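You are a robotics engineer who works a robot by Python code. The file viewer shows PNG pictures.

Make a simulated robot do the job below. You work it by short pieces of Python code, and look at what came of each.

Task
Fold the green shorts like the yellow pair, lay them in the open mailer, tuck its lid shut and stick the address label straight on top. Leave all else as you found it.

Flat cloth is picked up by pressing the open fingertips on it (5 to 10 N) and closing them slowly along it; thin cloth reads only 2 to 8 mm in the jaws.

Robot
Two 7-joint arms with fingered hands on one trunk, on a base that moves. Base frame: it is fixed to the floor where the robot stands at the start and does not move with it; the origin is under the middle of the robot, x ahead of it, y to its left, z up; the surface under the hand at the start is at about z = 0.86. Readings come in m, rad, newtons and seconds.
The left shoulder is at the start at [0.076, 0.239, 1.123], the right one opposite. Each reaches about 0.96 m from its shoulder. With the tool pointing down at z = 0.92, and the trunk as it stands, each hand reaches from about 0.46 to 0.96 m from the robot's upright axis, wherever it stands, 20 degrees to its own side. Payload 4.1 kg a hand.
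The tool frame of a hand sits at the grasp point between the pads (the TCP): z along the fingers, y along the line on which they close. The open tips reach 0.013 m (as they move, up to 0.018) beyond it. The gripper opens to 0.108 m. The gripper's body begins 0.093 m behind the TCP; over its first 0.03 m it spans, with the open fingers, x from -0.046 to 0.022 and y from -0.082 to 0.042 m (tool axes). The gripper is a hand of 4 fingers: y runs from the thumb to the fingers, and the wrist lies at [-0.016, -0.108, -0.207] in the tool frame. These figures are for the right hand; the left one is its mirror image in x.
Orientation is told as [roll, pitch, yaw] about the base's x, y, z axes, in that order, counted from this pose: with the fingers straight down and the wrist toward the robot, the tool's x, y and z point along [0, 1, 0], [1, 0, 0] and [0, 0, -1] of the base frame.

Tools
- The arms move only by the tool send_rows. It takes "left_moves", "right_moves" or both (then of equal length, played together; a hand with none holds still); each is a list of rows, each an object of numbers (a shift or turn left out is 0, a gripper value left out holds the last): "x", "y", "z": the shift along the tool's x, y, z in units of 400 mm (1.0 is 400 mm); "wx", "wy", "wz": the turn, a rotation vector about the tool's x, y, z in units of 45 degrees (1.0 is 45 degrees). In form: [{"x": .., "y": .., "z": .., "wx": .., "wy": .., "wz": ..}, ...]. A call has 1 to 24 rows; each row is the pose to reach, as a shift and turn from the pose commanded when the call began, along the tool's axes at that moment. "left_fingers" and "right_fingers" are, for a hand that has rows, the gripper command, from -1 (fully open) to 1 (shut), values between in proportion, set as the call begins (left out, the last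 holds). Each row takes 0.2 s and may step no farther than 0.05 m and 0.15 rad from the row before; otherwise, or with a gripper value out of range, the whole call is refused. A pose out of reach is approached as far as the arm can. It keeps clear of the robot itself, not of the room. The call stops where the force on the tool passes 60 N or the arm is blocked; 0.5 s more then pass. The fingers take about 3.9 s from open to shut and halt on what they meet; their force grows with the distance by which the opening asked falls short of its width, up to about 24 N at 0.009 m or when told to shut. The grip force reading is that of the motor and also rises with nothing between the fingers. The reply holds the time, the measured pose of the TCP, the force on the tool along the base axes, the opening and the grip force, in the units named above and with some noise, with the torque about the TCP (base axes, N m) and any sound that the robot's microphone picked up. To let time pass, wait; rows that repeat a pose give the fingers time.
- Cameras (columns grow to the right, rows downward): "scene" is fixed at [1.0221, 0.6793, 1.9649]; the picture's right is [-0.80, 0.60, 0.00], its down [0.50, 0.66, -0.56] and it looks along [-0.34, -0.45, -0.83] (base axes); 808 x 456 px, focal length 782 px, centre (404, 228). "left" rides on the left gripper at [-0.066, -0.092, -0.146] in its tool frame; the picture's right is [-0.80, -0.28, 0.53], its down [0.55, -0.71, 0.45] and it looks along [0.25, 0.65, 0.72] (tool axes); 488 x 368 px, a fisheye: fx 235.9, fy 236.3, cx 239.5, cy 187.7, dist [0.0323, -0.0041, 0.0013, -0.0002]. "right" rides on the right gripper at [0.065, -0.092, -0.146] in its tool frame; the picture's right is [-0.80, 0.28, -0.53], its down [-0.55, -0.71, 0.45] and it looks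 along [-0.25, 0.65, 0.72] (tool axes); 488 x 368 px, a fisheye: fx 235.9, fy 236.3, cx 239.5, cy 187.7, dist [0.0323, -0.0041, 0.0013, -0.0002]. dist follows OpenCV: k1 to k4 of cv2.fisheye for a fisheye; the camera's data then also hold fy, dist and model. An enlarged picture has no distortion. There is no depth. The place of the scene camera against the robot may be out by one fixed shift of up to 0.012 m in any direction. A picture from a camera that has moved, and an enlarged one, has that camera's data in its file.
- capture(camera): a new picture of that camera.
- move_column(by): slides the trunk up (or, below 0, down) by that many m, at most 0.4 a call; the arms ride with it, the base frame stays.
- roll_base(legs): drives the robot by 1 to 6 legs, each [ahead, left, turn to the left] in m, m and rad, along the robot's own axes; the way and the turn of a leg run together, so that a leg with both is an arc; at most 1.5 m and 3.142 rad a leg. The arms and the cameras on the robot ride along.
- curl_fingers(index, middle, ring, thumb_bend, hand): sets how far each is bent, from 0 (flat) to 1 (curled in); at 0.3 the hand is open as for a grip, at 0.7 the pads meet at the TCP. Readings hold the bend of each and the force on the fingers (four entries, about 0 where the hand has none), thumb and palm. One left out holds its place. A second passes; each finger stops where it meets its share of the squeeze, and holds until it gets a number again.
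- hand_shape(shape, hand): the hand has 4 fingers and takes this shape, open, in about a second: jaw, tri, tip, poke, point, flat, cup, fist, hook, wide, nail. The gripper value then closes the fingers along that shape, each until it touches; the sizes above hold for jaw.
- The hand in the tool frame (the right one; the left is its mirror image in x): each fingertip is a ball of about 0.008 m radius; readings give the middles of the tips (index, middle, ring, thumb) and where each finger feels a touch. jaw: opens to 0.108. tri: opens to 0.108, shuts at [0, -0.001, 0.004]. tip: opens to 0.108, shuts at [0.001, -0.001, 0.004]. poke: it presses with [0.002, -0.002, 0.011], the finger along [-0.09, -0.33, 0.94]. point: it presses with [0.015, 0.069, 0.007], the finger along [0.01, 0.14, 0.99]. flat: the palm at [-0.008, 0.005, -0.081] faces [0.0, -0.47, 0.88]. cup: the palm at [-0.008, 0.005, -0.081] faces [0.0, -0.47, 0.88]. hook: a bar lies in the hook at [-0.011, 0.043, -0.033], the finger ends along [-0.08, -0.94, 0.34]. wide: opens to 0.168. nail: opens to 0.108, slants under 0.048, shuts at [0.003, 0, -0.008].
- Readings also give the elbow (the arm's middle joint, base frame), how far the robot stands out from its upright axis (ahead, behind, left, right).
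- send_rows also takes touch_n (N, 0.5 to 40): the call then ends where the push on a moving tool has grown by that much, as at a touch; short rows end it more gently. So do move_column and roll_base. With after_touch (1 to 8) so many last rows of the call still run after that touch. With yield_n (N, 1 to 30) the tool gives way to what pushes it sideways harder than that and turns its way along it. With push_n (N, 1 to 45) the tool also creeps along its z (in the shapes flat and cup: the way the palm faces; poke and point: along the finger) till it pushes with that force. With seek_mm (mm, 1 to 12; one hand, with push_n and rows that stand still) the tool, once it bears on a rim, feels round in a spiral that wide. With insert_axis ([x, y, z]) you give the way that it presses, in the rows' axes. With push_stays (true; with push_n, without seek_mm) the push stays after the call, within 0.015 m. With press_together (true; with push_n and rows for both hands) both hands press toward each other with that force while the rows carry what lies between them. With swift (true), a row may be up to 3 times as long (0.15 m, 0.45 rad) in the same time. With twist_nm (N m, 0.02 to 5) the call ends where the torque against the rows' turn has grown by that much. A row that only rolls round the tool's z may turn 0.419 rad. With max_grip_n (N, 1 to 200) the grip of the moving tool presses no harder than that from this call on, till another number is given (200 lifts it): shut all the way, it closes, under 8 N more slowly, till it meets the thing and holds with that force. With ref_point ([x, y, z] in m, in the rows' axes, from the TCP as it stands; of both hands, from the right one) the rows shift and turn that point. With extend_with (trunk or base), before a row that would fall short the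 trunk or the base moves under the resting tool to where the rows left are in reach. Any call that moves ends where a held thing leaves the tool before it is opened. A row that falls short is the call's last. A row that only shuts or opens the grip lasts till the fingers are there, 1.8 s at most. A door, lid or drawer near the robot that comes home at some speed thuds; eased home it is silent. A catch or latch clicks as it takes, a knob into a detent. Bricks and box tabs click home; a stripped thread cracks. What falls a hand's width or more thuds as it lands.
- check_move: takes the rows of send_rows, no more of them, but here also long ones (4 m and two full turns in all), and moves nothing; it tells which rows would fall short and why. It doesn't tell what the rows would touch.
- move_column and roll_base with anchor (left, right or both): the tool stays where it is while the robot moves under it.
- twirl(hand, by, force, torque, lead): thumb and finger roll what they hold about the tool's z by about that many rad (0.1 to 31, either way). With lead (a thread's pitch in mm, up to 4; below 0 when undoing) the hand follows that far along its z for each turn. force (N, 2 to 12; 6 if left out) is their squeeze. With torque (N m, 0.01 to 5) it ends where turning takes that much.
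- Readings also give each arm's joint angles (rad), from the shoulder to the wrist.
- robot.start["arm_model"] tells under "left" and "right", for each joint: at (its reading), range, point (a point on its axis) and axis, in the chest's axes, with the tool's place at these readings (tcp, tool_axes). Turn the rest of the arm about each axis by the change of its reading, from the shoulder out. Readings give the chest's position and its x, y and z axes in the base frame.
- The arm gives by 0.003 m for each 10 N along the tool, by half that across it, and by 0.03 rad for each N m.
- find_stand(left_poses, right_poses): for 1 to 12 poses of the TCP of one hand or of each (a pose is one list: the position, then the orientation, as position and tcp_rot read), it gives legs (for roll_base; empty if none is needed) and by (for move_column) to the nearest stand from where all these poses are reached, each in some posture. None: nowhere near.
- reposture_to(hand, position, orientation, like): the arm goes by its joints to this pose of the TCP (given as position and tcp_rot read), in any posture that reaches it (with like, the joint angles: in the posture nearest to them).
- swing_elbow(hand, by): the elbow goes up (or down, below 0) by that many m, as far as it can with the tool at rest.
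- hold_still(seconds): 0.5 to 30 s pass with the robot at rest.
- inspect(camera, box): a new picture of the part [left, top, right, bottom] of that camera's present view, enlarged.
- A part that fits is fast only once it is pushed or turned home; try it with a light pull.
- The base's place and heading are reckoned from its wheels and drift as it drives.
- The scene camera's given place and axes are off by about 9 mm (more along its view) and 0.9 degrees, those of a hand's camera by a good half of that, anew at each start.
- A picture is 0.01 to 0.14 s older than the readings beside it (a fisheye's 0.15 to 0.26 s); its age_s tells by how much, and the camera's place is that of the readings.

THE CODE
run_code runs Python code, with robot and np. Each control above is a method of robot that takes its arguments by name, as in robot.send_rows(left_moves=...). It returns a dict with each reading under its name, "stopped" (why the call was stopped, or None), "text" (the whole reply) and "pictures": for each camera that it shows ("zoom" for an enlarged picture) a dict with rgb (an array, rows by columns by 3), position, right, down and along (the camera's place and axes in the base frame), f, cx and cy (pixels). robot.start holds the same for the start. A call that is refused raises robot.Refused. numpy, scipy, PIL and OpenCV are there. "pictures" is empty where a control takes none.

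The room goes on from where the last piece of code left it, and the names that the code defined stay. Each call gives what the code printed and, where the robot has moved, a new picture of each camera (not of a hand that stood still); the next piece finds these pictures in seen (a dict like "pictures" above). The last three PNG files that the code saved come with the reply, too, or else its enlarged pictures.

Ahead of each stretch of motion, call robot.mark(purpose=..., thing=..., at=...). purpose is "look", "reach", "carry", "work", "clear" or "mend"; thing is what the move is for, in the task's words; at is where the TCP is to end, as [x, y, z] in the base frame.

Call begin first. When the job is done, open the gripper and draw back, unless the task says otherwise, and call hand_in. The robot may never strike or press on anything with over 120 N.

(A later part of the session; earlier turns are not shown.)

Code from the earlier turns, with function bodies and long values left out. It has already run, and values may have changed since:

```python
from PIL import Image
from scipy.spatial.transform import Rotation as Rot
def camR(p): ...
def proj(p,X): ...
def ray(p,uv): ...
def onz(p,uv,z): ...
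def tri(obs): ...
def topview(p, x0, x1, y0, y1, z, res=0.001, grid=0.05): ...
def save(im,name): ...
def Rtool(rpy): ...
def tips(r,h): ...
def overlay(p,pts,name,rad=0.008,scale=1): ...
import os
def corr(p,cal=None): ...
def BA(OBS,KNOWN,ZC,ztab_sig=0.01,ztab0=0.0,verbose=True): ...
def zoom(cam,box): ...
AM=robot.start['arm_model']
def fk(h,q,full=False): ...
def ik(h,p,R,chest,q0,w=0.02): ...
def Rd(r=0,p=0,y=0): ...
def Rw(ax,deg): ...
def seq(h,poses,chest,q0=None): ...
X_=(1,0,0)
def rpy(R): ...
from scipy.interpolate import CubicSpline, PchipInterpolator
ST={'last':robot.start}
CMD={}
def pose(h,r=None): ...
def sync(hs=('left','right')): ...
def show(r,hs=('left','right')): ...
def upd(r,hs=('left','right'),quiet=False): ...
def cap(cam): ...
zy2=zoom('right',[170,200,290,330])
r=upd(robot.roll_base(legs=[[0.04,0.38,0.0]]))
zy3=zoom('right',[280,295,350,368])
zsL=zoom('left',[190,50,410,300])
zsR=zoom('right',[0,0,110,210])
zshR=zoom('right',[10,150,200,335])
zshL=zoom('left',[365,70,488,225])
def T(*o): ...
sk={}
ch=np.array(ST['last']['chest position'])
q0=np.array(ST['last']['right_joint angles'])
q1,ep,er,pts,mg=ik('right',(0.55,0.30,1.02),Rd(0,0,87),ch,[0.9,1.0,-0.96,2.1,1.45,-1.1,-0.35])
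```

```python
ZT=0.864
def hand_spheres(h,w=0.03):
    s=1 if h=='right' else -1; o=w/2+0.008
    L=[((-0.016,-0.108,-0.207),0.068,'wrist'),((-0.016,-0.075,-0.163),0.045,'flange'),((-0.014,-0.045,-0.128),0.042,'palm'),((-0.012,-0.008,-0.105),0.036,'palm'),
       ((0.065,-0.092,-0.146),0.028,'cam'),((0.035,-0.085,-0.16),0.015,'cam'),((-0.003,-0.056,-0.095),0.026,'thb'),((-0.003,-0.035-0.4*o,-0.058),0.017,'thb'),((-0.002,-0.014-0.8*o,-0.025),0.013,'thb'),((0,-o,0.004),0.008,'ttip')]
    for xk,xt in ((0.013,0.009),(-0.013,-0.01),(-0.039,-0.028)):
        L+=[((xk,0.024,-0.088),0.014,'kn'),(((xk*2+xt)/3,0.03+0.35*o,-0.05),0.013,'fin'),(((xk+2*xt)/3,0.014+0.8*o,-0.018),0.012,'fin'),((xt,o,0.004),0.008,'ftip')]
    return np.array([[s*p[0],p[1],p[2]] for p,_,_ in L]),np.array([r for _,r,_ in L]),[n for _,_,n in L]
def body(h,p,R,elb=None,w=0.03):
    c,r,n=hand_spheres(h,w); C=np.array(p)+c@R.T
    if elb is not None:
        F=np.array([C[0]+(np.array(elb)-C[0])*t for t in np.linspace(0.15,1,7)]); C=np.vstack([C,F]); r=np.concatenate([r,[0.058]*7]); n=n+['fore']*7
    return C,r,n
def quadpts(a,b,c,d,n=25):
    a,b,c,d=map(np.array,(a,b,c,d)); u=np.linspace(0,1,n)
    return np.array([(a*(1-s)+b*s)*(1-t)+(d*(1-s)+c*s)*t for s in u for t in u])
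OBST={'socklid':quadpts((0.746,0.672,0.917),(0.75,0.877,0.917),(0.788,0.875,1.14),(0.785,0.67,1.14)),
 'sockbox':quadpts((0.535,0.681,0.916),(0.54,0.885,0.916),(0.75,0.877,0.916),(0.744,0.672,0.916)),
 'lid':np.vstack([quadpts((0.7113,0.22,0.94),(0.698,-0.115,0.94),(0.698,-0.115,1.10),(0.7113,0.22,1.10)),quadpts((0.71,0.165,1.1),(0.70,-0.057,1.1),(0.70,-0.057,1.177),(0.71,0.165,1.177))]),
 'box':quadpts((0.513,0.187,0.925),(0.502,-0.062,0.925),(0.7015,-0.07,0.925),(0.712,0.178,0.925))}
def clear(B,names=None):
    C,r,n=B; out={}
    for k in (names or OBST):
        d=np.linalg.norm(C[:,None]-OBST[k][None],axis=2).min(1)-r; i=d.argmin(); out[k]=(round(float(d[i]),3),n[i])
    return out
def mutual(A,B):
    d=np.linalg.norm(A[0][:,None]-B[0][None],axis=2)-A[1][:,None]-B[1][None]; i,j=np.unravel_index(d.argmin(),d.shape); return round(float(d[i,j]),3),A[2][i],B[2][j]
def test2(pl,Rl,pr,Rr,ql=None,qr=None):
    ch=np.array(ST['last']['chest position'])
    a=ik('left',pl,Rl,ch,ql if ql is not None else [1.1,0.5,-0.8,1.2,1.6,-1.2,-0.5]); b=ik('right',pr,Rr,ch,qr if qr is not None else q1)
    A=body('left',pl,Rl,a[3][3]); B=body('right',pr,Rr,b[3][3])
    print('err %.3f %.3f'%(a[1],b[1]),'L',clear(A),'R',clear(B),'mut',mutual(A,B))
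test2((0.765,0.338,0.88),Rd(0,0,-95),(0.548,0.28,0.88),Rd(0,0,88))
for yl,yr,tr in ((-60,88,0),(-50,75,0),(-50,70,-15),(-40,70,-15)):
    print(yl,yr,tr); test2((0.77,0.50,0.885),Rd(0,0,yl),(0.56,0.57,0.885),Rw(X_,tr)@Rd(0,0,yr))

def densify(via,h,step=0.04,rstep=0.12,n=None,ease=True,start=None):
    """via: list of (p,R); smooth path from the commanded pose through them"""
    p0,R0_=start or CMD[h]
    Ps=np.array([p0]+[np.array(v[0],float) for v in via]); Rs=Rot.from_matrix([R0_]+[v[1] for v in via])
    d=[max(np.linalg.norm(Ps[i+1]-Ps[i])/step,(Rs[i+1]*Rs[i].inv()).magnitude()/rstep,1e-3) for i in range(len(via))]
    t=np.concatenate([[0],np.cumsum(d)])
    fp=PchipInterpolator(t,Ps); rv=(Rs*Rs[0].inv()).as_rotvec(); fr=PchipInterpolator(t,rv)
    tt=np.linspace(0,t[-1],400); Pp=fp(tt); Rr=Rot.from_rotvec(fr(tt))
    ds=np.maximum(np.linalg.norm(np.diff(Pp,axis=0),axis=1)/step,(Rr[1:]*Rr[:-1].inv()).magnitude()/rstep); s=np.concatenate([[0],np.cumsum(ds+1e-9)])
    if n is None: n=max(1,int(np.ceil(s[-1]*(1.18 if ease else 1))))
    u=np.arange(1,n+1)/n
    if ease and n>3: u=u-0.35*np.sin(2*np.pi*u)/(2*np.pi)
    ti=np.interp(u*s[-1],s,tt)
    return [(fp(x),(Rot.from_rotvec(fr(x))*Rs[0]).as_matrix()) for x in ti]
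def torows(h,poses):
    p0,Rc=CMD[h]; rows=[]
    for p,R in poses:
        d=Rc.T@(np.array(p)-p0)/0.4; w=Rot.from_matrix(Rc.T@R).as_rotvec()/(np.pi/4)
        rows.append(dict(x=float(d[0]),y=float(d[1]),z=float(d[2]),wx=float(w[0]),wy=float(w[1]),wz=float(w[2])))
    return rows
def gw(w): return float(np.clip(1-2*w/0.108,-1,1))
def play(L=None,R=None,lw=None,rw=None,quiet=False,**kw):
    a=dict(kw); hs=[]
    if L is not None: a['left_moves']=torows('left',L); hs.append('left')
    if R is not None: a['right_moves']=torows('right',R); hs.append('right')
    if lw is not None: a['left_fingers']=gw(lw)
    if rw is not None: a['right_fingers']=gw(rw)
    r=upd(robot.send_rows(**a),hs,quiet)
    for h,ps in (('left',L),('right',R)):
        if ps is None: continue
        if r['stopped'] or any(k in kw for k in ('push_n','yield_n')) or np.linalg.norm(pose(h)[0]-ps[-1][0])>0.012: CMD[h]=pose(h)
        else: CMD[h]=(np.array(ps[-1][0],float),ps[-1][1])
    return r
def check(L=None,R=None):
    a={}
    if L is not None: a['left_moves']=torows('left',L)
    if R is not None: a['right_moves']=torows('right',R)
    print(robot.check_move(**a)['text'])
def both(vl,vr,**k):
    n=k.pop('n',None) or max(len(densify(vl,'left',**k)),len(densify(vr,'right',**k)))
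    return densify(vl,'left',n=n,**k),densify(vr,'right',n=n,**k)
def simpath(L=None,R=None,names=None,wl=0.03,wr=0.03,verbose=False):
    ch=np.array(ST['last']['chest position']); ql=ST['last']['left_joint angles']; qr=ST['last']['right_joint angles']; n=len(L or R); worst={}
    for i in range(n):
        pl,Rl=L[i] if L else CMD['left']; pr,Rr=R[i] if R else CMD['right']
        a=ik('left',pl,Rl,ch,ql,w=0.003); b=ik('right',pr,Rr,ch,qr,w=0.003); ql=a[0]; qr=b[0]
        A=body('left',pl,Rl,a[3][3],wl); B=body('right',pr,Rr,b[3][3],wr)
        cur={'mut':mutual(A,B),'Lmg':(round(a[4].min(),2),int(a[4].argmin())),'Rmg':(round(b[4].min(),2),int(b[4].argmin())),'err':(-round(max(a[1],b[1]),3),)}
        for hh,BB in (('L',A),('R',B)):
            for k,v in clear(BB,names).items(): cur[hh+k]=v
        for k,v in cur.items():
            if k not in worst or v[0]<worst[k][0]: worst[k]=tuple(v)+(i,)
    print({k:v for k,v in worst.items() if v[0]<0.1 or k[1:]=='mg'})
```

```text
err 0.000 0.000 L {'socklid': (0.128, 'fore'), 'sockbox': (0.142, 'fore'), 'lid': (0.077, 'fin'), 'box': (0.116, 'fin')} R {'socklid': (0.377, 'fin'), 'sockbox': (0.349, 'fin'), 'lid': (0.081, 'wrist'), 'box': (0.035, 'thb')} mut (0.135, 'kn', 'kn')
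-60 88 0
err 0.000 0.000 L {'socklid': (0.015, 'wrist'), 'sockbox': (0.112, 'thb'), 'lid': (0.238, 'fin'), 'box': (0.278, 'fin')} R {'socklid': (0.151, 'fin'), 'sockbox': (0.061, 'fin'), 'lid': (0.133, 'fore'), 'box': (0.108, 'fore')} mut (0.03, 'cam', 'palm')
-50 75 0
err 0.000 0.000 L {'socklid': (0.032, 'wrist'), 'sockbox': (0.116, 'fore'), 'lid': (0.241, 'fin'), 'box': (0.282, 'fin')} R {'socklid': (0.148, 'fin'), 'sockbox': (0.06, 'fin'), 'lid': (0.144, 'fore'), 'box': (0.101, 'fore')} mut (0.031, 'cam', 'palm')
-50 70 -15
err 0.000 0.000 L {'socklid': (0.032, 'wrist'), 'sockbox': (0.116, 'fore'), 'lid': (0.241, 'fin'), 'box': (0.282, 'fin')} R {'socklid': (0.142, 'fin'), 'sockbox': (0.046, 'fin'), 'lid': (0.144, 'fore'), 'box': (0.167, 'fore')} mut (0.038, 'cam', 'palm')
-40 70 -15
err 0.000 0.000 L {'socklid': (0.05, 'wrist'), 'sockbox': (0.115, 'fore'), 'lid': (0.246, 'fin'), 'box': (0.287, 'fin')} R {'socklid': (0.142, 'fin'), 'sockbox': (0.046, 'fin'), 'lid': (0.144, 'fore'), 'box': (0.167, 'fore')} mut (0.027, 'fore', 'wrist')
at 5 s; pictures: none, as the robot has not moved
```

```python
tgt=np.array([0.545,0.315,1.05])
q1=ik('right',tgt,Rd(0,0,88),ST['last']['chest position'],q1)[0]; print(q1.round(2))
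robot.mark(purpose='reach',thing='right hem of the green shorts',at=[0.548,0.28,0.88])
try:
    r=upd(robot.reposture_to(hand='right',position=tgt.tolist(),orientation=rpy(Rd(0,0,88)).tolist(),like=q1.tolist()))
    sync()
except robot.Refused as e: print('refused',e)
```

```text
[ 1.24  1.03 -0.97  2.24  1.71 -1.08 -0.1 ]
t 9.8 stopped: None
  left [0.5256, 0.849, 1.1867] rpy [-0.1, 0.1, -0.1] F [1.8, 0.0, 0.1] M [-0.08, 0.31, -0.03] w 0.1076 g 0.0 ff [0.1, 0.1, 0.0, 0.1, 0.0, 0.0]
     q [0.262, 1.412, 0.424, 2.253, 1.44, -1.702, 0.677] elb [0.185, 0.995, 1.174]
  right [0.5457, 0.3152, 1.0497] rpy [0.1, 0.1, 88.0] F [1.3, 0.4, 0.8] M [0.02, 0.4, 0.08] w 0.108 g 0.0 ff [0.0, 0.0, 0.0, 0.0, 0.0, 0.1]
     q [1.213, 1.026, -0.946, 2.248, 1.688, -1.091, -0.091] elb [0.421, -0.107, 1.207]
at 10 s; pictures: scene, right
```

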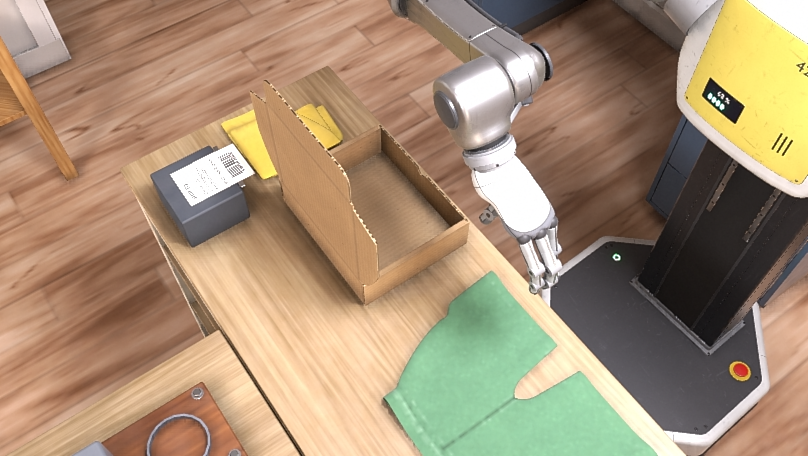

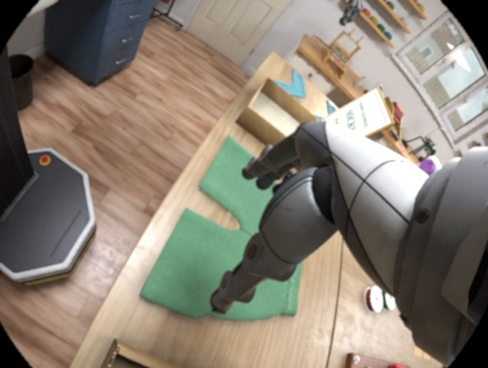

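```python
gL=np.array([0.765,0.341,0.905]); gR=np.array([0.550,0.283,0.905])
RL=Rd(0,0,-95); RR=Rd(0,0,88)
L,R=both([((0.61,0.63,1.13),Rd(0,0,-42)),((0.735,0.41,1.01),Rd(0,0,-83)),(gL,RL)],[((0.548,0.29,0.97),RR),(gR,RR)])
print(len(L)); simpath(L,R,wl=0.06,wr=0.06); check(L,R)
```

```text
20
{'Lmg': (np.float64(0.0), 1, 9), 'Rmg': (np.float64(0.27), 3, 1), 'err': (np.float64(-0.404), 19), 'Llid': (0.075, 'fin', 19), 'Rlid': (0.08, 'wrist', 17), 'Rbox': (0.04, 'thb', 19)}
every row is in reach
left fingertips at the last pose, as now bent (base frame): [[0.75, 0.28, 0.902], [0.769, 0.278, 0.902], [0.787, 0.276, 0.906], [0.777, 0.401, 0.904]]
right fingertips at the last pose, as now bent (base frame): [[0.543, 0.344, 0.901], [0.562, 0.345, 0.901], [0.58, 0.344, 0.905], [0.554, 0.222, 0.903]]
at 10 s; pictures: scene
```

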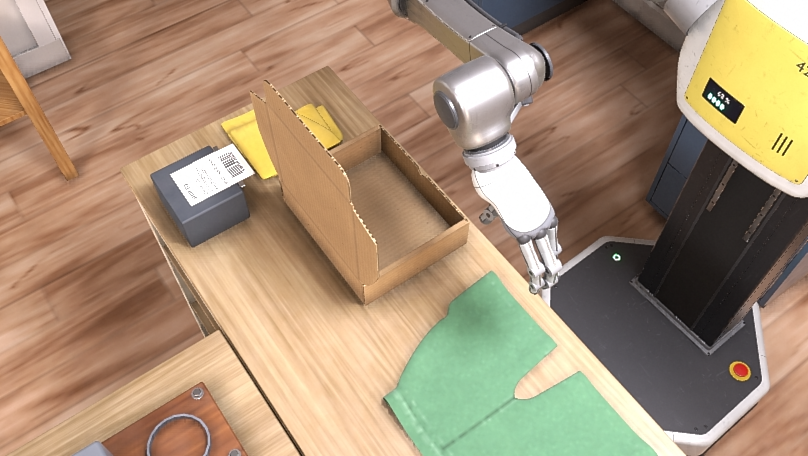

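```python
robot.mark(purpose='reach',thing='right side of the green shorts (waist and hem)',at=gL.tolist())
r=play(L,R,lw=0.036,rw=0.040)
for h in ('left','right'): print(r[h+'_fingertips'],tips(r,h).round(4).tolist())
print(r['chest position'])
zz=zoom('scene',[350,240,570,440])
```

```text
t 15.0 stopped: None
  left [0.7651, 0.34, 0.9061] rpy [0.1, -0.2, -95.0] F [0.0, 1.3, 0.2] M [-0.02, -0.09, 0.15] w 0.0365 g 0.1 ff [0.0, 0.0, 0.1, 0.0, 0.1, 0.0]
     q [1.169, 0.286, -0.744, 1.072, 1.463, -1.353, -0.867] elb [0.4921, 0.626, 1.093]
  right [0.5499, 0.2824, 0.9051] rpy [0.1, 0.0, 88.0] F [-0.8, -1.7, 0.1] M [0.27, -0.01, 0.0] w 0.0407 g 0.1 ff [0.0, 0.1, 0.1, 0.0, 0.1, 0.0]
     q [0.953, 1.007, -1.075, 2.203, 1.442, -0.96, -0.246] elb [0.388, -0.124, 1.127]
  > left joints allow a turn about the tool's z of: [0.349, -2.967]
  > right joints allow a turn about the tool's z of: [1.745, -3.316]
[[-0.0087, 0.0248, 0.004], [0.0093, 0.0259, 0.0039], [0.0265, 0.0259, -0.0001], [0.0025, -0.026, 0.0034]] [[0.7543, 0.316, 0.9022], [0.7721, 0.3134, 0.9023], [0.7892, 0.3119, 0.9063], [0.7699, 0.3657, 0.9026]]
[[0.0078, 0.0267, 0.0037], [-0.0112, 0.0286, 0.0036], [-0.0266, 0.0279, -0.0005], [-0.0028, -0.0284, 0.0031]] [[0.543, 0.3094, 0.9014], [0.5621, 0.3106, 0.9015], [0.5775, 0.3094, 0.9055], [0.5517, 0.2539, 0.902]]
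[0.046, 0.3783, 1.2099]
at 15 s; pictures: scene, right, left, 046_zoom.png
```

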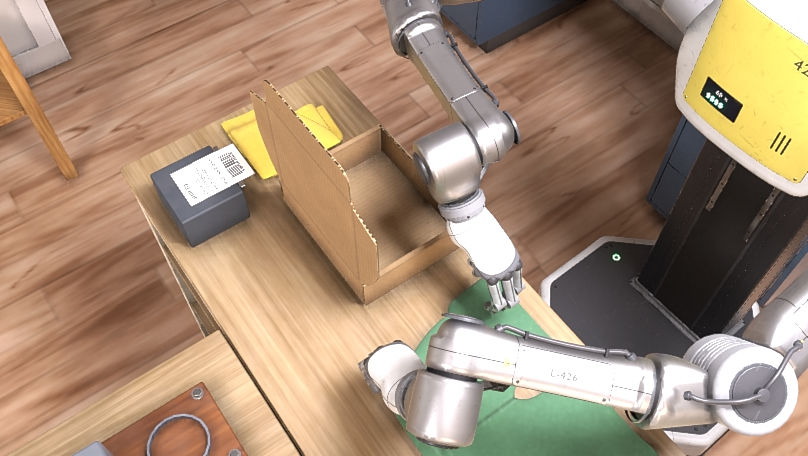

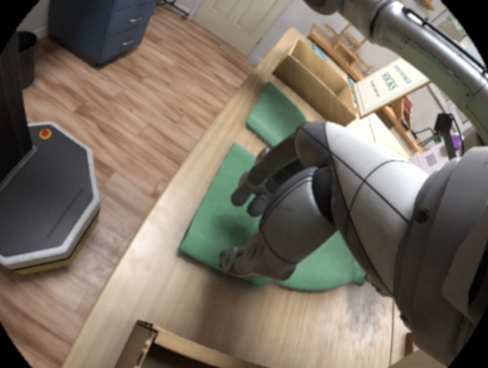

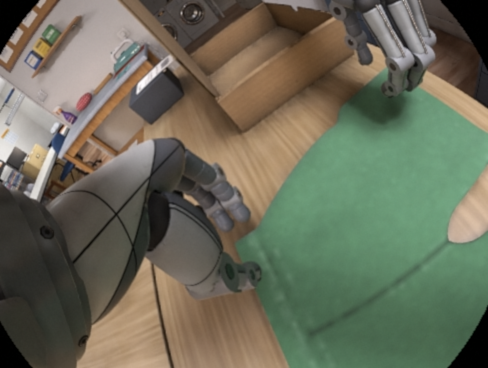

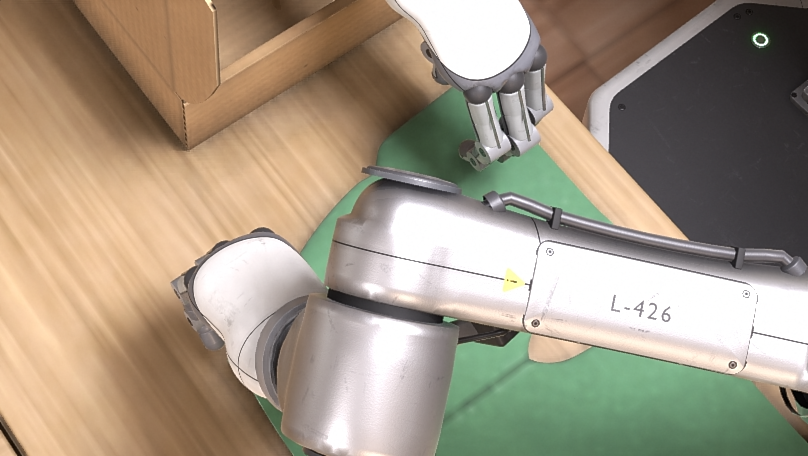

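```python
def land(h,z=0.868):
    t=tips(ST['last'],h).copy(); t[:,2]=z; return t
def ov(p,pts,rad=0.002):
    overlay(corr(p),pts,'t.png',rad=rad); im=np.array(Image.open('t.png')); os.remove('t.png'); return im
za=zoom('left',[170,160,330,340]); zb=zoom('right',[160,140,310,310])
save(np.hstack([ov(za,land('left')),ov(zb,land('right'))]),'e.png')
save(np.hstack([topview(corr(za),0.70,0.82,0.28,0.40,0.867,res=0.00025,grid=0.02),topview(corr(zb),0.49,0.61,0.22,0.34,0.867,res=0.00025,grid=0.02)]),'f.png')
for h in ('left','right'):
    P_,Rt,pts,axs=fk(h,ST['last'][h+'_joint angles'],True); print(h,(pts+ST['last']['chest position']).round(3).tolist(),axs[5].round(2))
```

```text
left [[0.112, 0.542, 1.211], [0.132, 0.612, 1.223], [0.238, 0.624, 1.18], [0.494, 0.625, 1.094], [0.587, 0.567, 1.1], [0.787, 0.446, 1.119], [0.784, 0.413, 1.075]] [-0.7  -0.55  0.45]
right [[0.112, 0.211, 1.21], [0.13, 0.14, 1.219], [0.201, 0.054, 1.193], [0.391, -0.126, 1.127], [0.445, -0.031, 1.121], [0.56, 0.173, 1.117], [0.561, 0.206, 1.073]] [ 0.96 -0.23 -0.14]
at 15 s; pictures: e.png, f.png
```

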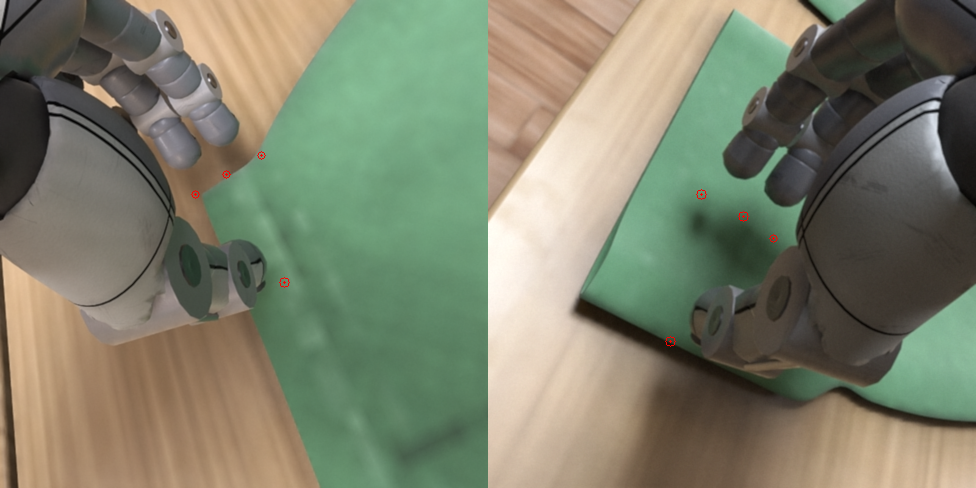

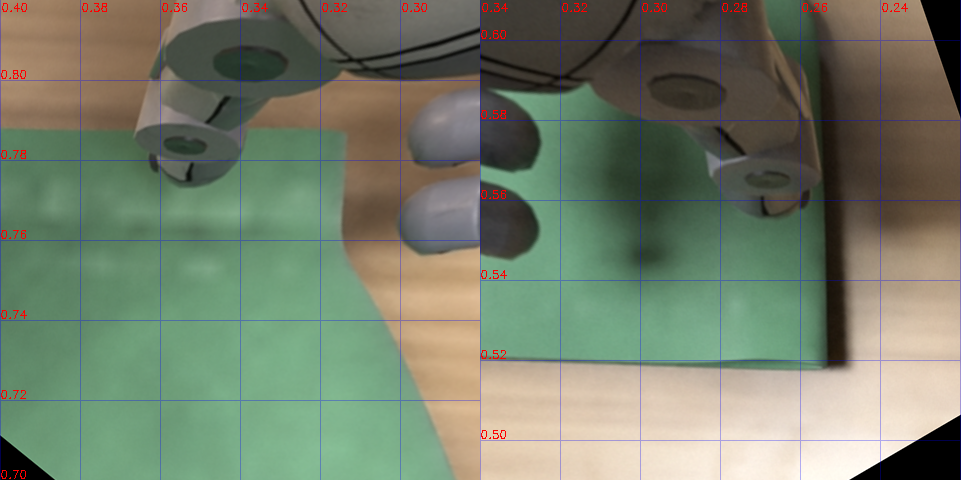

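```python
dl=np.array([0.765,0.343,0.872]); dr=np.array([0.550,0.285,0.872])
L,R=both([(dl,RL)],[(dr,RR)],n=5,ease=False)
r=play(L,R,touch_n=6)
r=play([CMD['left']]*4,[CMD['right']]*4,push_n=7)
```

```text
t 17.1 stopped: stopped in row 5 (right hand): the force on the tool changed by as much as was asked; the commanded pose now lies on the row's line, as far along as the tool got
  left [0.7648, 0.3415, 0.8757] rpy [0.2, -0.1, -95.0] F [0.1, 0.7, 1.1] M [-0.18, 0.13, 0.23] w 0.0367 g 0.1 ff [0.1, 0.0, 0.1, 0.0, 0.1, 0.1]
     q [1.141, 0.265, -0.754, 1.028, 1.447, -1.323, -0.915] elb [0.487, 0.622, 1.08]
  right [0.5502, 0.2844, 0.8746] rpy [0.1, -0.1, 88.0] F [-0.3, -0.7, 1.8] M [-0.11, 0.05, 0.0] w 0.0416 g 0.1 ff [0.1, 0.1, 0.1, 0.1, 0.1, 0.0]
     q [0.909, 0.976, -1.105, 2.168, 1.388, -0.934, -0.269] elb [0.385, -0.12, 1.108]
  > left joints allow a turn about the tool's z of: [0.175, -2.967]
  > right joints allow a turn about the tool's z of: [1.745, -3.316]
  > stopped in row 5 (right hand): the force on the tool changed by as much as was asked; the commanded pose now lies on the row's line, as far along as the tool got
t 18.3 stopped: None
  left [0.7649, 0.3417, 0.8753] rpy [0.3, 0.0, -95.0] F [0.1, 0.3, 8.8] M [0.08, 0.06, 0.22] w 0.0332 g 0.0 ff [0.1, 0.1, 0.1, 0.0, 0.0, 0.0]
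     q [1.143, 0.262, -0.754, 1.018, 1.445, -1.321, -0.92] elb [0.487, 0.62, 1.08]
  right [0.55, 0.285, 0.8743] rpy [0.0, -0.3, 87.9] F [0.7, -1.5, 7.4] M [0.06, 0.05, 0.02] w 0.0403 g 0.0 ff [0.1, 0.0, 0.0, 0.0, 0.1, 0.0]
     q [0.906, 0.974, -1.105, 2.164, 1.386, -0.929, -0.272] elb [0.385, -0.12, 1.107]
  > left joints allow a turn about the tool's z of: [0.175, -2.967]
  > right joints allow a turn about the tool's z of: [1.92, -3.316]
at 18 s; pictures: scene, right, left
```

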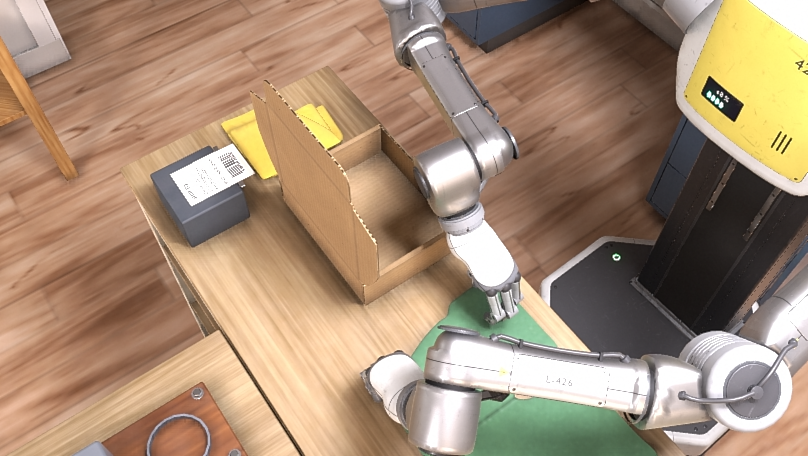

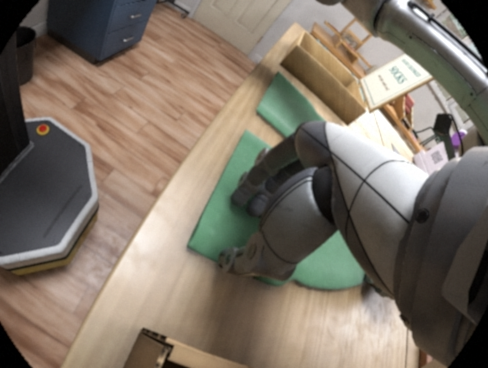

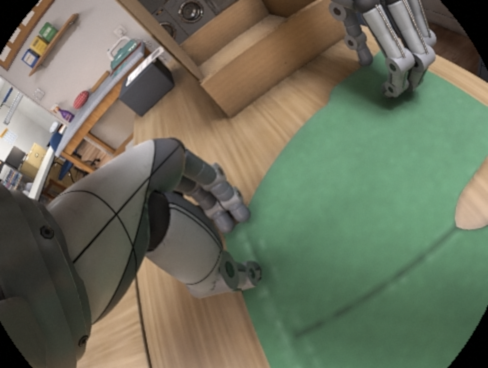

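```python
robot.mark(purpose='work',thing='pinch the right side of the green shorts',at=CMD['left'][0].tolist())
r=play([CMD['left']]*9,[CMD['right']]*9,lw=0,rw=0,push_n=7)
for h in ('left','right'): print(r[h+'_fingertips'])
za=zoom('left',[170,160,330,340]); zb=zoom('right',[160,140,310,310]); zc=zoom('left',[340,20,460,140])
save(np.hstack([za['rgb'],zb['rgb'],zc['rgb']]),'e.png')
```

```text
t 22.4 stopped: None
  left [0.7647, 0.3416, 0.8761] rpy [0.3, 0.1, -94.9] F [-0.8, 0.0, 7.3] M [-0.11, 0.0, 0.05] w 0.0 g 24.1 ff [0.1, 0.0, 0.1, 0.0, 0.1, 0.0]
     q [1.143, 0.262, -0.754, 1.021, 1.443, -1.323, -0.916] elb [0.487, 0.62, 1.081]
  right [0.55, 0.2856, 0.8748] rpy [-0.2, -0.3, 88.0] F [1.1, -0.1, 7.1] M [-0.01, 0.09, -0.1] w 0.0 g 24.0 ff [0.0, 0.0, 0.0, 0.0, 0.0, 0.0]
     q [0.906, 0.974, -1.103, 2.168, 1.381, -0.929, -0.271] elb [0.385, -0.12, 1.107]
  > left joints allow a turn about the tool's z of: [0.175, -2.967]
  > right joints allow a turn about the tool's z of: [1.92, -3.316]
[[-0.0097, 0.0035, 0.0051], [0.0095, 0.0064, 0.0054], [0.0262, -0.0002, 0.0], [0.0001, -0.0131, 0.0045]]
[[0.0098, 0.0024, 0.0052], [-0.0101, 0.005, 0.004], [-0.0272, 0.0015, 0.0008], [0.0019, -0.0105, 0.0042]]
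at 22 s; pictures: scene, right, left, e.png
```

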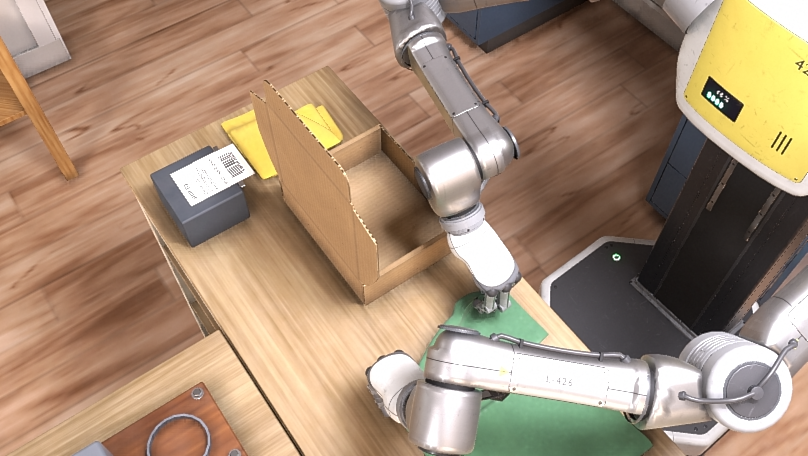

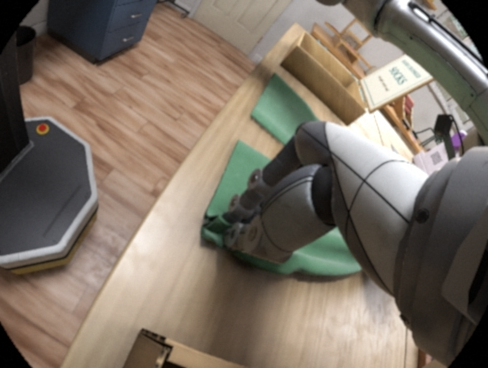

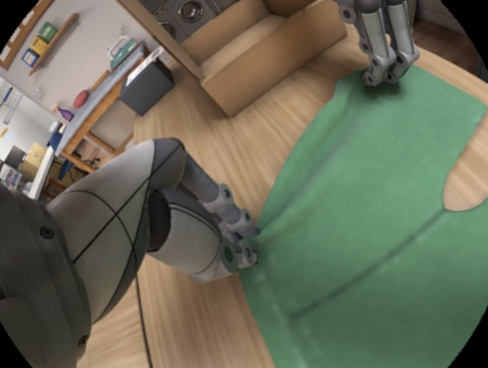

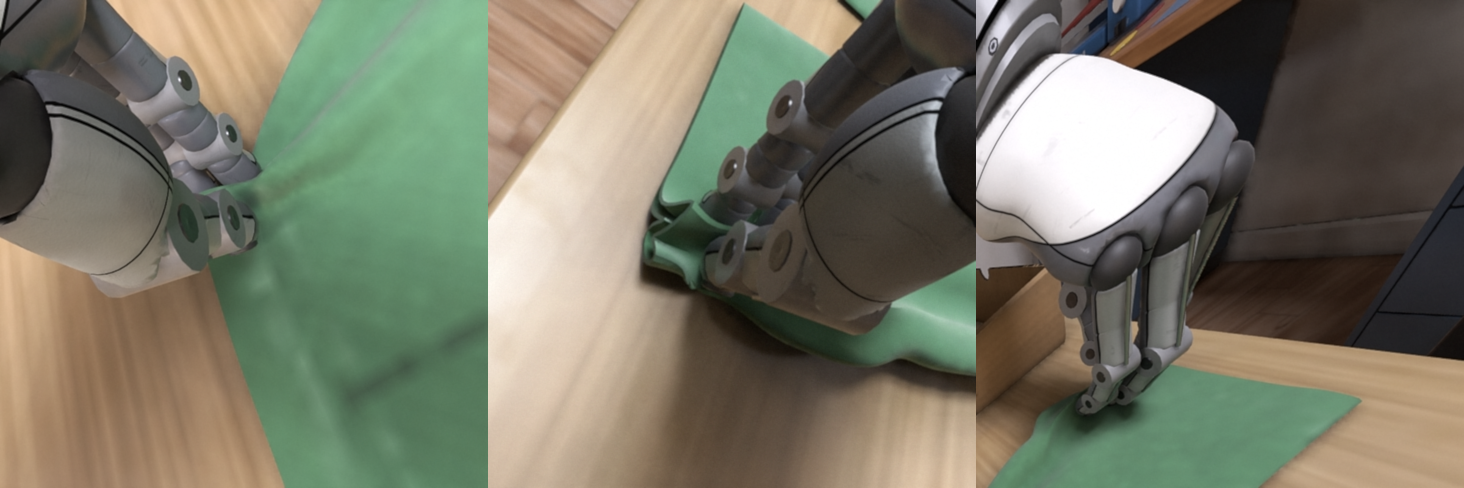

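```python
pl=cap('left'); pr=cap('right'); ps=cap('scene')
save(np.hstack([topview(corr(p),0.48,0.84,0.2,0.68,0.866,res=0.001) for p in (pl,pr,ps)]),'f.png')
```

```text
at 22 s; pictures: f.png
```

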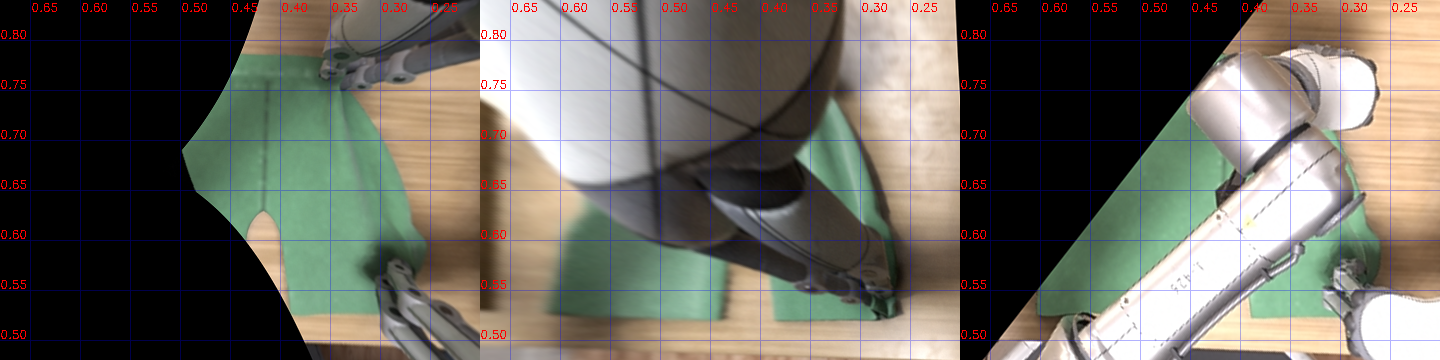

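```python
def body(h,p,R,arm=None,w=0.03):
    c,r,n=hand_spheres(h,w); C=np.array(p)+c@R.T; r=r.copy(); r[0]=0.06
    if arm is not None:
        pts,a=arm; a=a*(1 if h=='left' else -1); W=C[0]
        F=[W+0.025*a,W-0.015*a]; rr=[0.058,0.058]
        for t in np.linspace(0,1,7): F.append((W+0.082*a)*(1-t)+(pts[4]+0.03*a)*t); rr.append(0.046)
        F.append(pts[3]); rr.append(0.07); F.append((pts[3]+pts[4])/2); rr.append(0.06)
        C=np.vstack([C,F]); r=np.concatenate([r,rr]); n=n+['wrist']*2+['fore']*7+['elb']*2
    return C,r,n
def ik2(h,p,R,chest,q0):
    rg=np.array(AM[h]['range']); pl=np.array(p)-np.array(chest); q=np.array(q0,float)
    for it in range(40):
        P_,Rt,pts,axs=fk(h,q,True)
        e=np.concatenate([pl-P_,0.3*Rot.from_matrix(R@Rt.T).as_rotvec()])
        if np.linalg.norm(e)<2e-4: break
        J=np.vstack([np.cross(axs,P_-pts).T,0.3*axs.T])
        mg=np.minimum(q-rg[:,0],rg[:,1]-q); Wd=np.diag(np.clip(mg/0.4,0.05,1))
        dq=Wd@J.T@np.linalg.solve(J@Wd@J.T+1e-4*np.eye(6),e); dq*=min(1,0.15/max(np.abs(dq).max(),1e-9))
        q=np.clip(q+dq,rg[:,0],rg[:,1])
    P_,Rt,pts,axs=fk(h,q,True)
    return q,np.linalg.norm(pl-P_),(pts+np.array(chest),axs[5]),np.minimum(q-rg[:,0],rg[:,1]-q)
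def simpath(L=None,R=None,names=None,wl=0.03,wr=0.03,ql=None,qr=None,ch=None,thr=0.08):
    ch=np.array(ST['last']['chest position']) if ch is None else np.array(ch)
    ql=ST['last']['left_joint angles'] if ql is None else ql; qr=ST['last']['right_joint angles'] if qr is None else qr; n=len(L or R); worst={}
    for i in range(n):
        pl,Rl=L[i] if L else CMD['left']; pr,Rr=R[i] if R else CMD['right']
        a=ik2('left',pl,Rl,ch,ql); b=ik2('right',pr,Rr,ch,qr); ql=a[0]; qr=b[0]
        A=body('left',pl,Rl,a[2],wl); B=body('right',pr,Rr,b[2],wr)
        cur={'mut':mutual(A,B),'Lmg':(round(float(a[3].min()),2),int(a[3].argmin())),'Rmg':(round(float(b[3].min()),2),int(b[3].argmin())),'err':(-round(float(max(a[1],b[1])),3),)}
        for hh,BB in (('L',A),('R',B)):
            for k,v in clear(BB,names).items(): cur[hh+k]=v
            zz_=BB[0][:,2]-BB[1]-0.863; ok=np.array([(nn not in('ftip','ttip','fin')) for nn in BB[2]])&(BB[0][:,0]>0.43); 
            if ok.any(): j=np.where(ok,zz_,9).argmin(); cur[hh+'tab']=(round(float(zz_[j]),3),BB[2][j])
        for k,v in cur.items():
            if k not in worst or v[0]<worst[k][0]: worst[k]=tuple(v)+(i,)
    print({k:v for k,v in worst.items() if v[0]<thr or k[1:]=='mg'}); return ql,qr
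def arc1(th):
    s=th/np.pi
    pl=np.array([0.765+0.001*s,0.405-0.0635*np.cos(th),0.876+0.010*s+0.048*np.sin(th)])
    pr=np.array([0.550+0.004*np.sin(th)+0.001*s,0.416-0.1304*np.cos(th),0.875+0.012*s+0.118*np.sin(th)])
    return (pl,Rd(0,0,-95+22*s)),(pr,Rw(X_,-10*s)@Rd(0,0,88-6*s))
ths=np.linspace(0,np.pi,21)[1:]
A=[arc1(t) for t in ths]; L=[a[0] for a in A]; R=[a[1] for a in A]
simpath(L,R,wl=0.0,wr=0.0); check(L,R)
robot.mark(purpose='work',thing='fold the green shorts lengthwise',at=L[-1][0].tolist())
r=play(L[:10],R[:10])
```

```text
{'mut': (0.014, 'fore', 'wrist', 19), 'Lmg': (0.66, 1, 0), 'Rmg': (0.31, 3, 3), 'err': (-0.0, 0), 'Lsocklid': (0.028, 'wrist', 18), 'Ltab': (0.033, 'thb', 0), 'Rlid': (0.075, 'wrist', 0), 'Rbox': (0.053, 'thb', 0), 'Rtab': (0.039, 'thb', 19)}
every row is in reach
left fingertips at the last pose, as now bent (base frame): [[0.759, 0.463, 0.877], [0.776, 0.466, 0.877], [0.792, 0.477, 0.882], [0.762, 0.482, 0.878]]
right fingertips at the last pose, as now bent (base frame): [[0.542, 0.549, 0.878], [0.561, 0.549, 0.879], [0.578, 0.543, 0.883], [0.548, 0.535, 0.881]]
t 24.9 stopped: None
  left [0.7659, 0.4064, 0.9258] rpy [-0.4, -0.1, -84.1] F [0.1, 1.8, 2.9] M [0.03, 0.12, -0.11] w 0.0 g 24.2 ff [0.1, 0.1, 0.0, 0.0, 0.0, 0.0]
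     q [1.077, 0.436, -0.691, 1.299, 1.401, -1.353, -0.642] elb [0.478, 0.693, 1.078]
  right [0.5545, 0.4175, 0.9952] rpy [-0.2, 5.4, 84.9] F [0.9, -1.9, -0.7] M [0.22, -0.21, -0.02] w 0.0 g 23.8 ff [0.0, 0.0, 0.0, 0.1, 0.0, 0.0]
     q [1.248, 0.7, -1.094, 2.129, 1.374, -1.171, 0.159] elb [0.48, -0.004, 1.163]
  > left joints allow a turn about the tool's z of: [0.698, -0.698]
  > right joints allow a turn about the tool's z of: [2.443, -1.396]
at 25 s; pictures: scene, right, left
```

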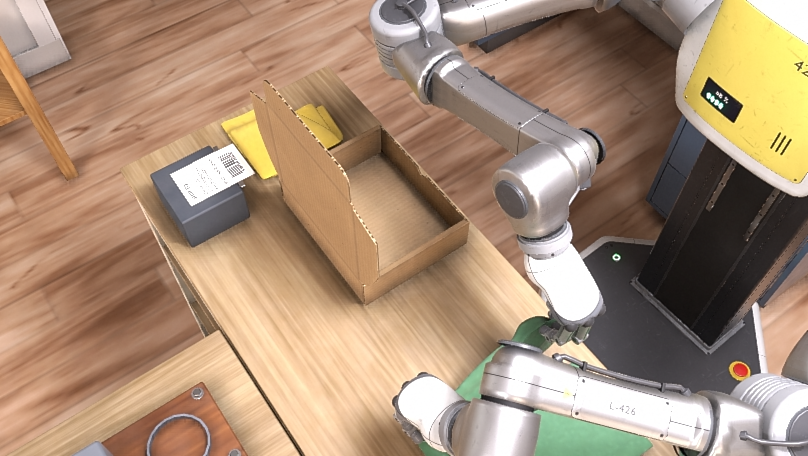

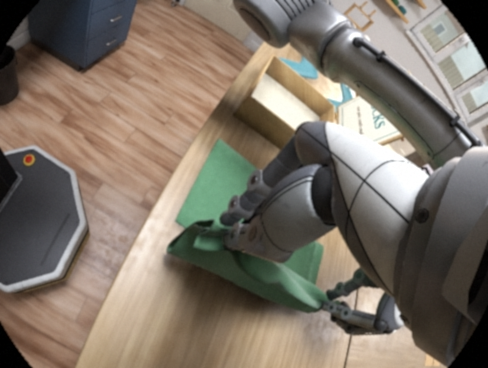

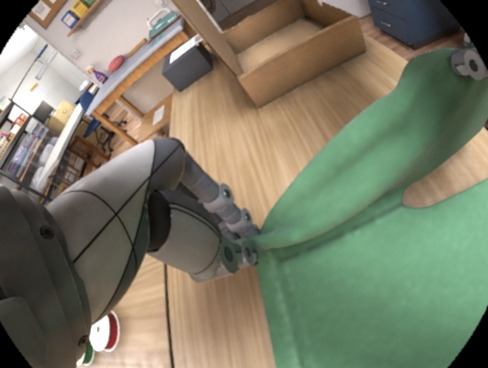

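```python
r=play(L[10:],R[10:])
pl=cap('left'); pr=cap('right'); ps=cap('scene')
save(np.hstack([topview(corr(p),0.48,0.84,0.3,0.68,0.870,res=0.001) for p in (pl,pr,ps)]),'f.png')
za=zoom('left',[200,100,488,368]); zb=zoom('right',[130,110,360,340])
save(np.hstack([za['rgb'],zb['rgb']]),'e.png')
```

```text
t 28.2 stopped: None
  left [0.7653, 0.4712, 0.8834] rpy [-0.4, 0.1, -73.2] F [-1.3, 1.8, 3.2] M [0.13, -0.07, 0.22] w 0.0 g 24.2 ff [0.0, 0.0, 0.0, 0.1, 0.0, 0.1]
     q [0.939, 0.531, -0.672, 1.401, 1.306, -1.271, -0.524] elb [0.447, 0.741, 1.045]
  right [0.5514, 0.5479, 0.8839] rpy [-1.4, 10.0, 81.8] F [0.1, -1.8, 3.5] M [0.08, -0.19, 0.05] w 0.0 g 24.2 ff [0.0, 0.0, 0.0, 0.0, 0.0, 0.0]
     q [1.246, 0.309, -1.319, 1.799, 1.096, -1.129, 0.297] elb [0.496, 0.136, 1.107]
  > left joints allow a turn about the tool's z of: [0.873, -0.524]
  > right joints allow a turn about the tool's z of: [1.571, -0.524]
at 28 s; pictures: scene, right, left, f.png, e.png
```

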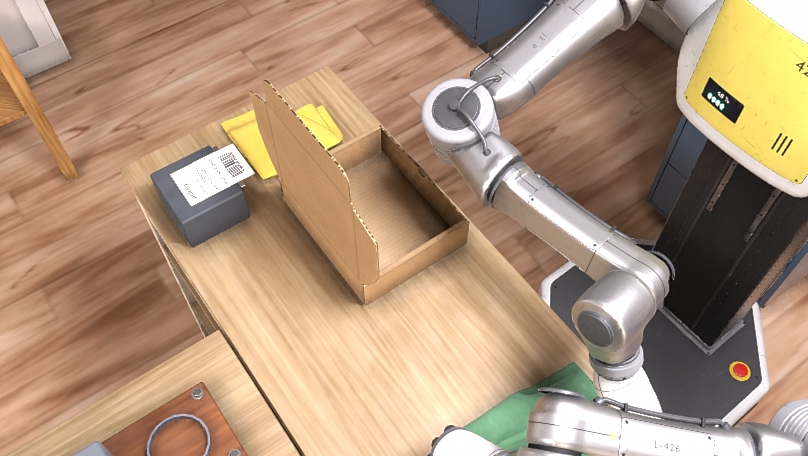

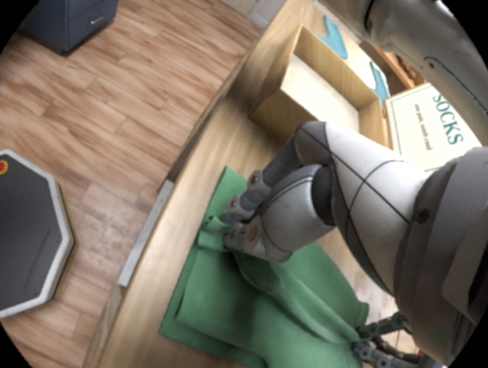

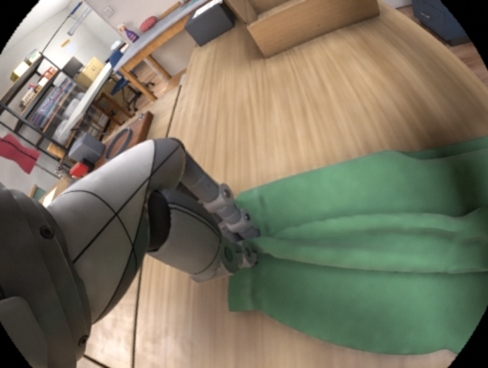

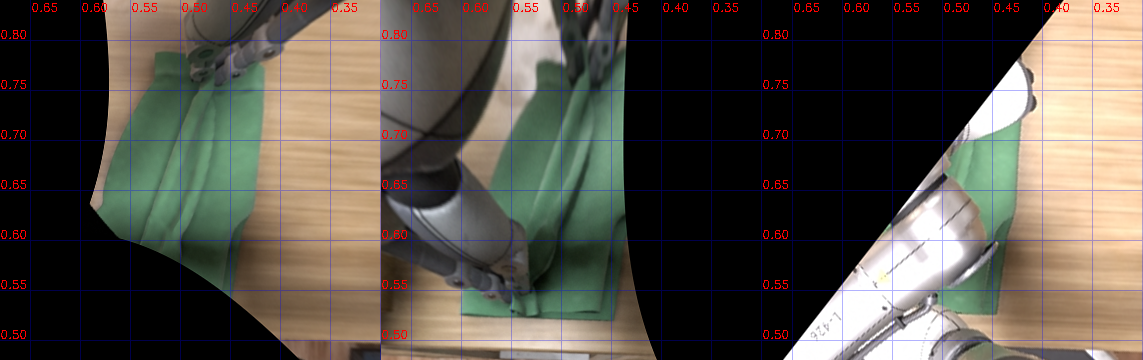

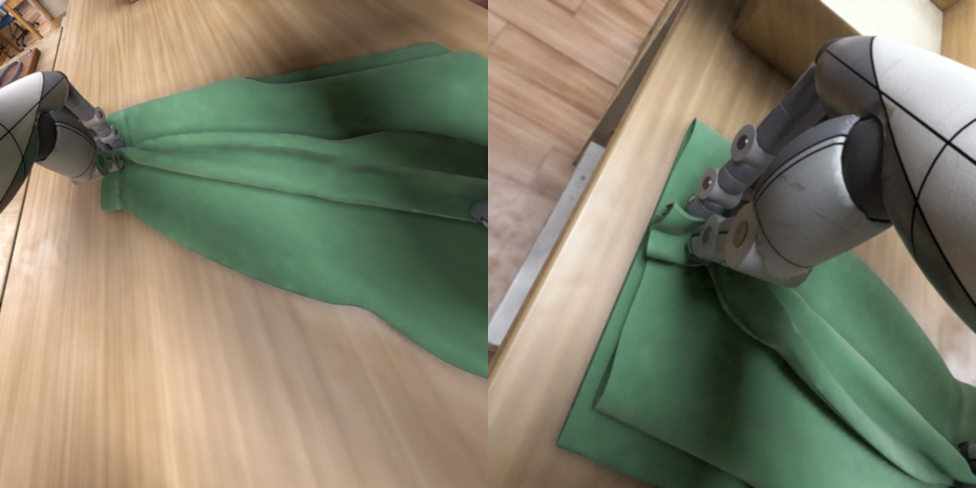

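```python
robot.mark(purpose='work',thing='lay the edge of the green shorts flat',at=[0.766,0.49,0.89])
L,R=both([((0.766,0.489,0.890),Rw(X_,5)@Rd(0,0,-73))],[((0.551,0.566,0.890),Rw(X_,-4)@Rd(0,0,82))],n=6,ease=False)
simpath(L,R,wl=0.028,wr=0.028)
r=play(L,R,lw=0.026,rw=0.026)
def look(x0=0.48,x1=0.84,y0=0.3,y1=0.68,z=0.870,res=0.001,cams=('left','right','scene')):
    ps=[cap(c) for c in cams]
    save(np.hstack([topview(corr(p),x0,x1,y0,y1,z,res=res) for p in ps]),'f.png'); return ps
look()
za=zoom('left',[200,100,488,368]); zb=zoom('right',[130,110,360,340])
save(np.hstack([za['rgb'],zb['rgb']]),'e.png')
```

```text
{'mut': (0.014, 'fore', 'wrist', 0), 'Lmg': (0.7, 5, 4), 'Rmg': (0.71, 1, 0), 'err': (-0.0, 0), 'Lsocklid': (0.026, 'wrist', 4), 'Ltab': (0.036, 'thb', 0), 'Rsockbox': (0.062, 'fin', 5), 'Rtab': (0.041, 'thb', 0)}
t 30.7 stopped: None
  left [0.7663, 0.4901, 0.8861] rpy [1.3, 4.7, -73.2] F [0.3, 0.3, 1.2] M [0.27, -0.02, 0.13] w 0.0264 g 0.1 ff [0.1, 0.0, 0.0, 0.0, 0.0, 0.0]
     q [0.96, 0.553, -0.702, 1.415, 1.272, -1.314, -0.506] elb [0.45, 0.746, 1.054]
  right [0.5505, 0.5653, 0.8861] rpy [-0.6, 4.3, 82.0] F [0.8, 0.0, -0.2] M [0.1, 0.12, 0.12] w 0.0277 g 0.0 ff [0.0, 0.1, 0.0, 0.1, 0.0, 0.0]
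     q [1.206, 0.305, -1.297, 1.805, 1.051, -1.056, 0.293] elb [0.491, 0.132, 1.092]
  > left joints allow a turn about the tool's z of: [0.873, -0.524]
  > right joints allow a turn about the tool's z of: [1.571, -0.524]
at 31 s; pictures: scene, right, left, f.png, e.png
```

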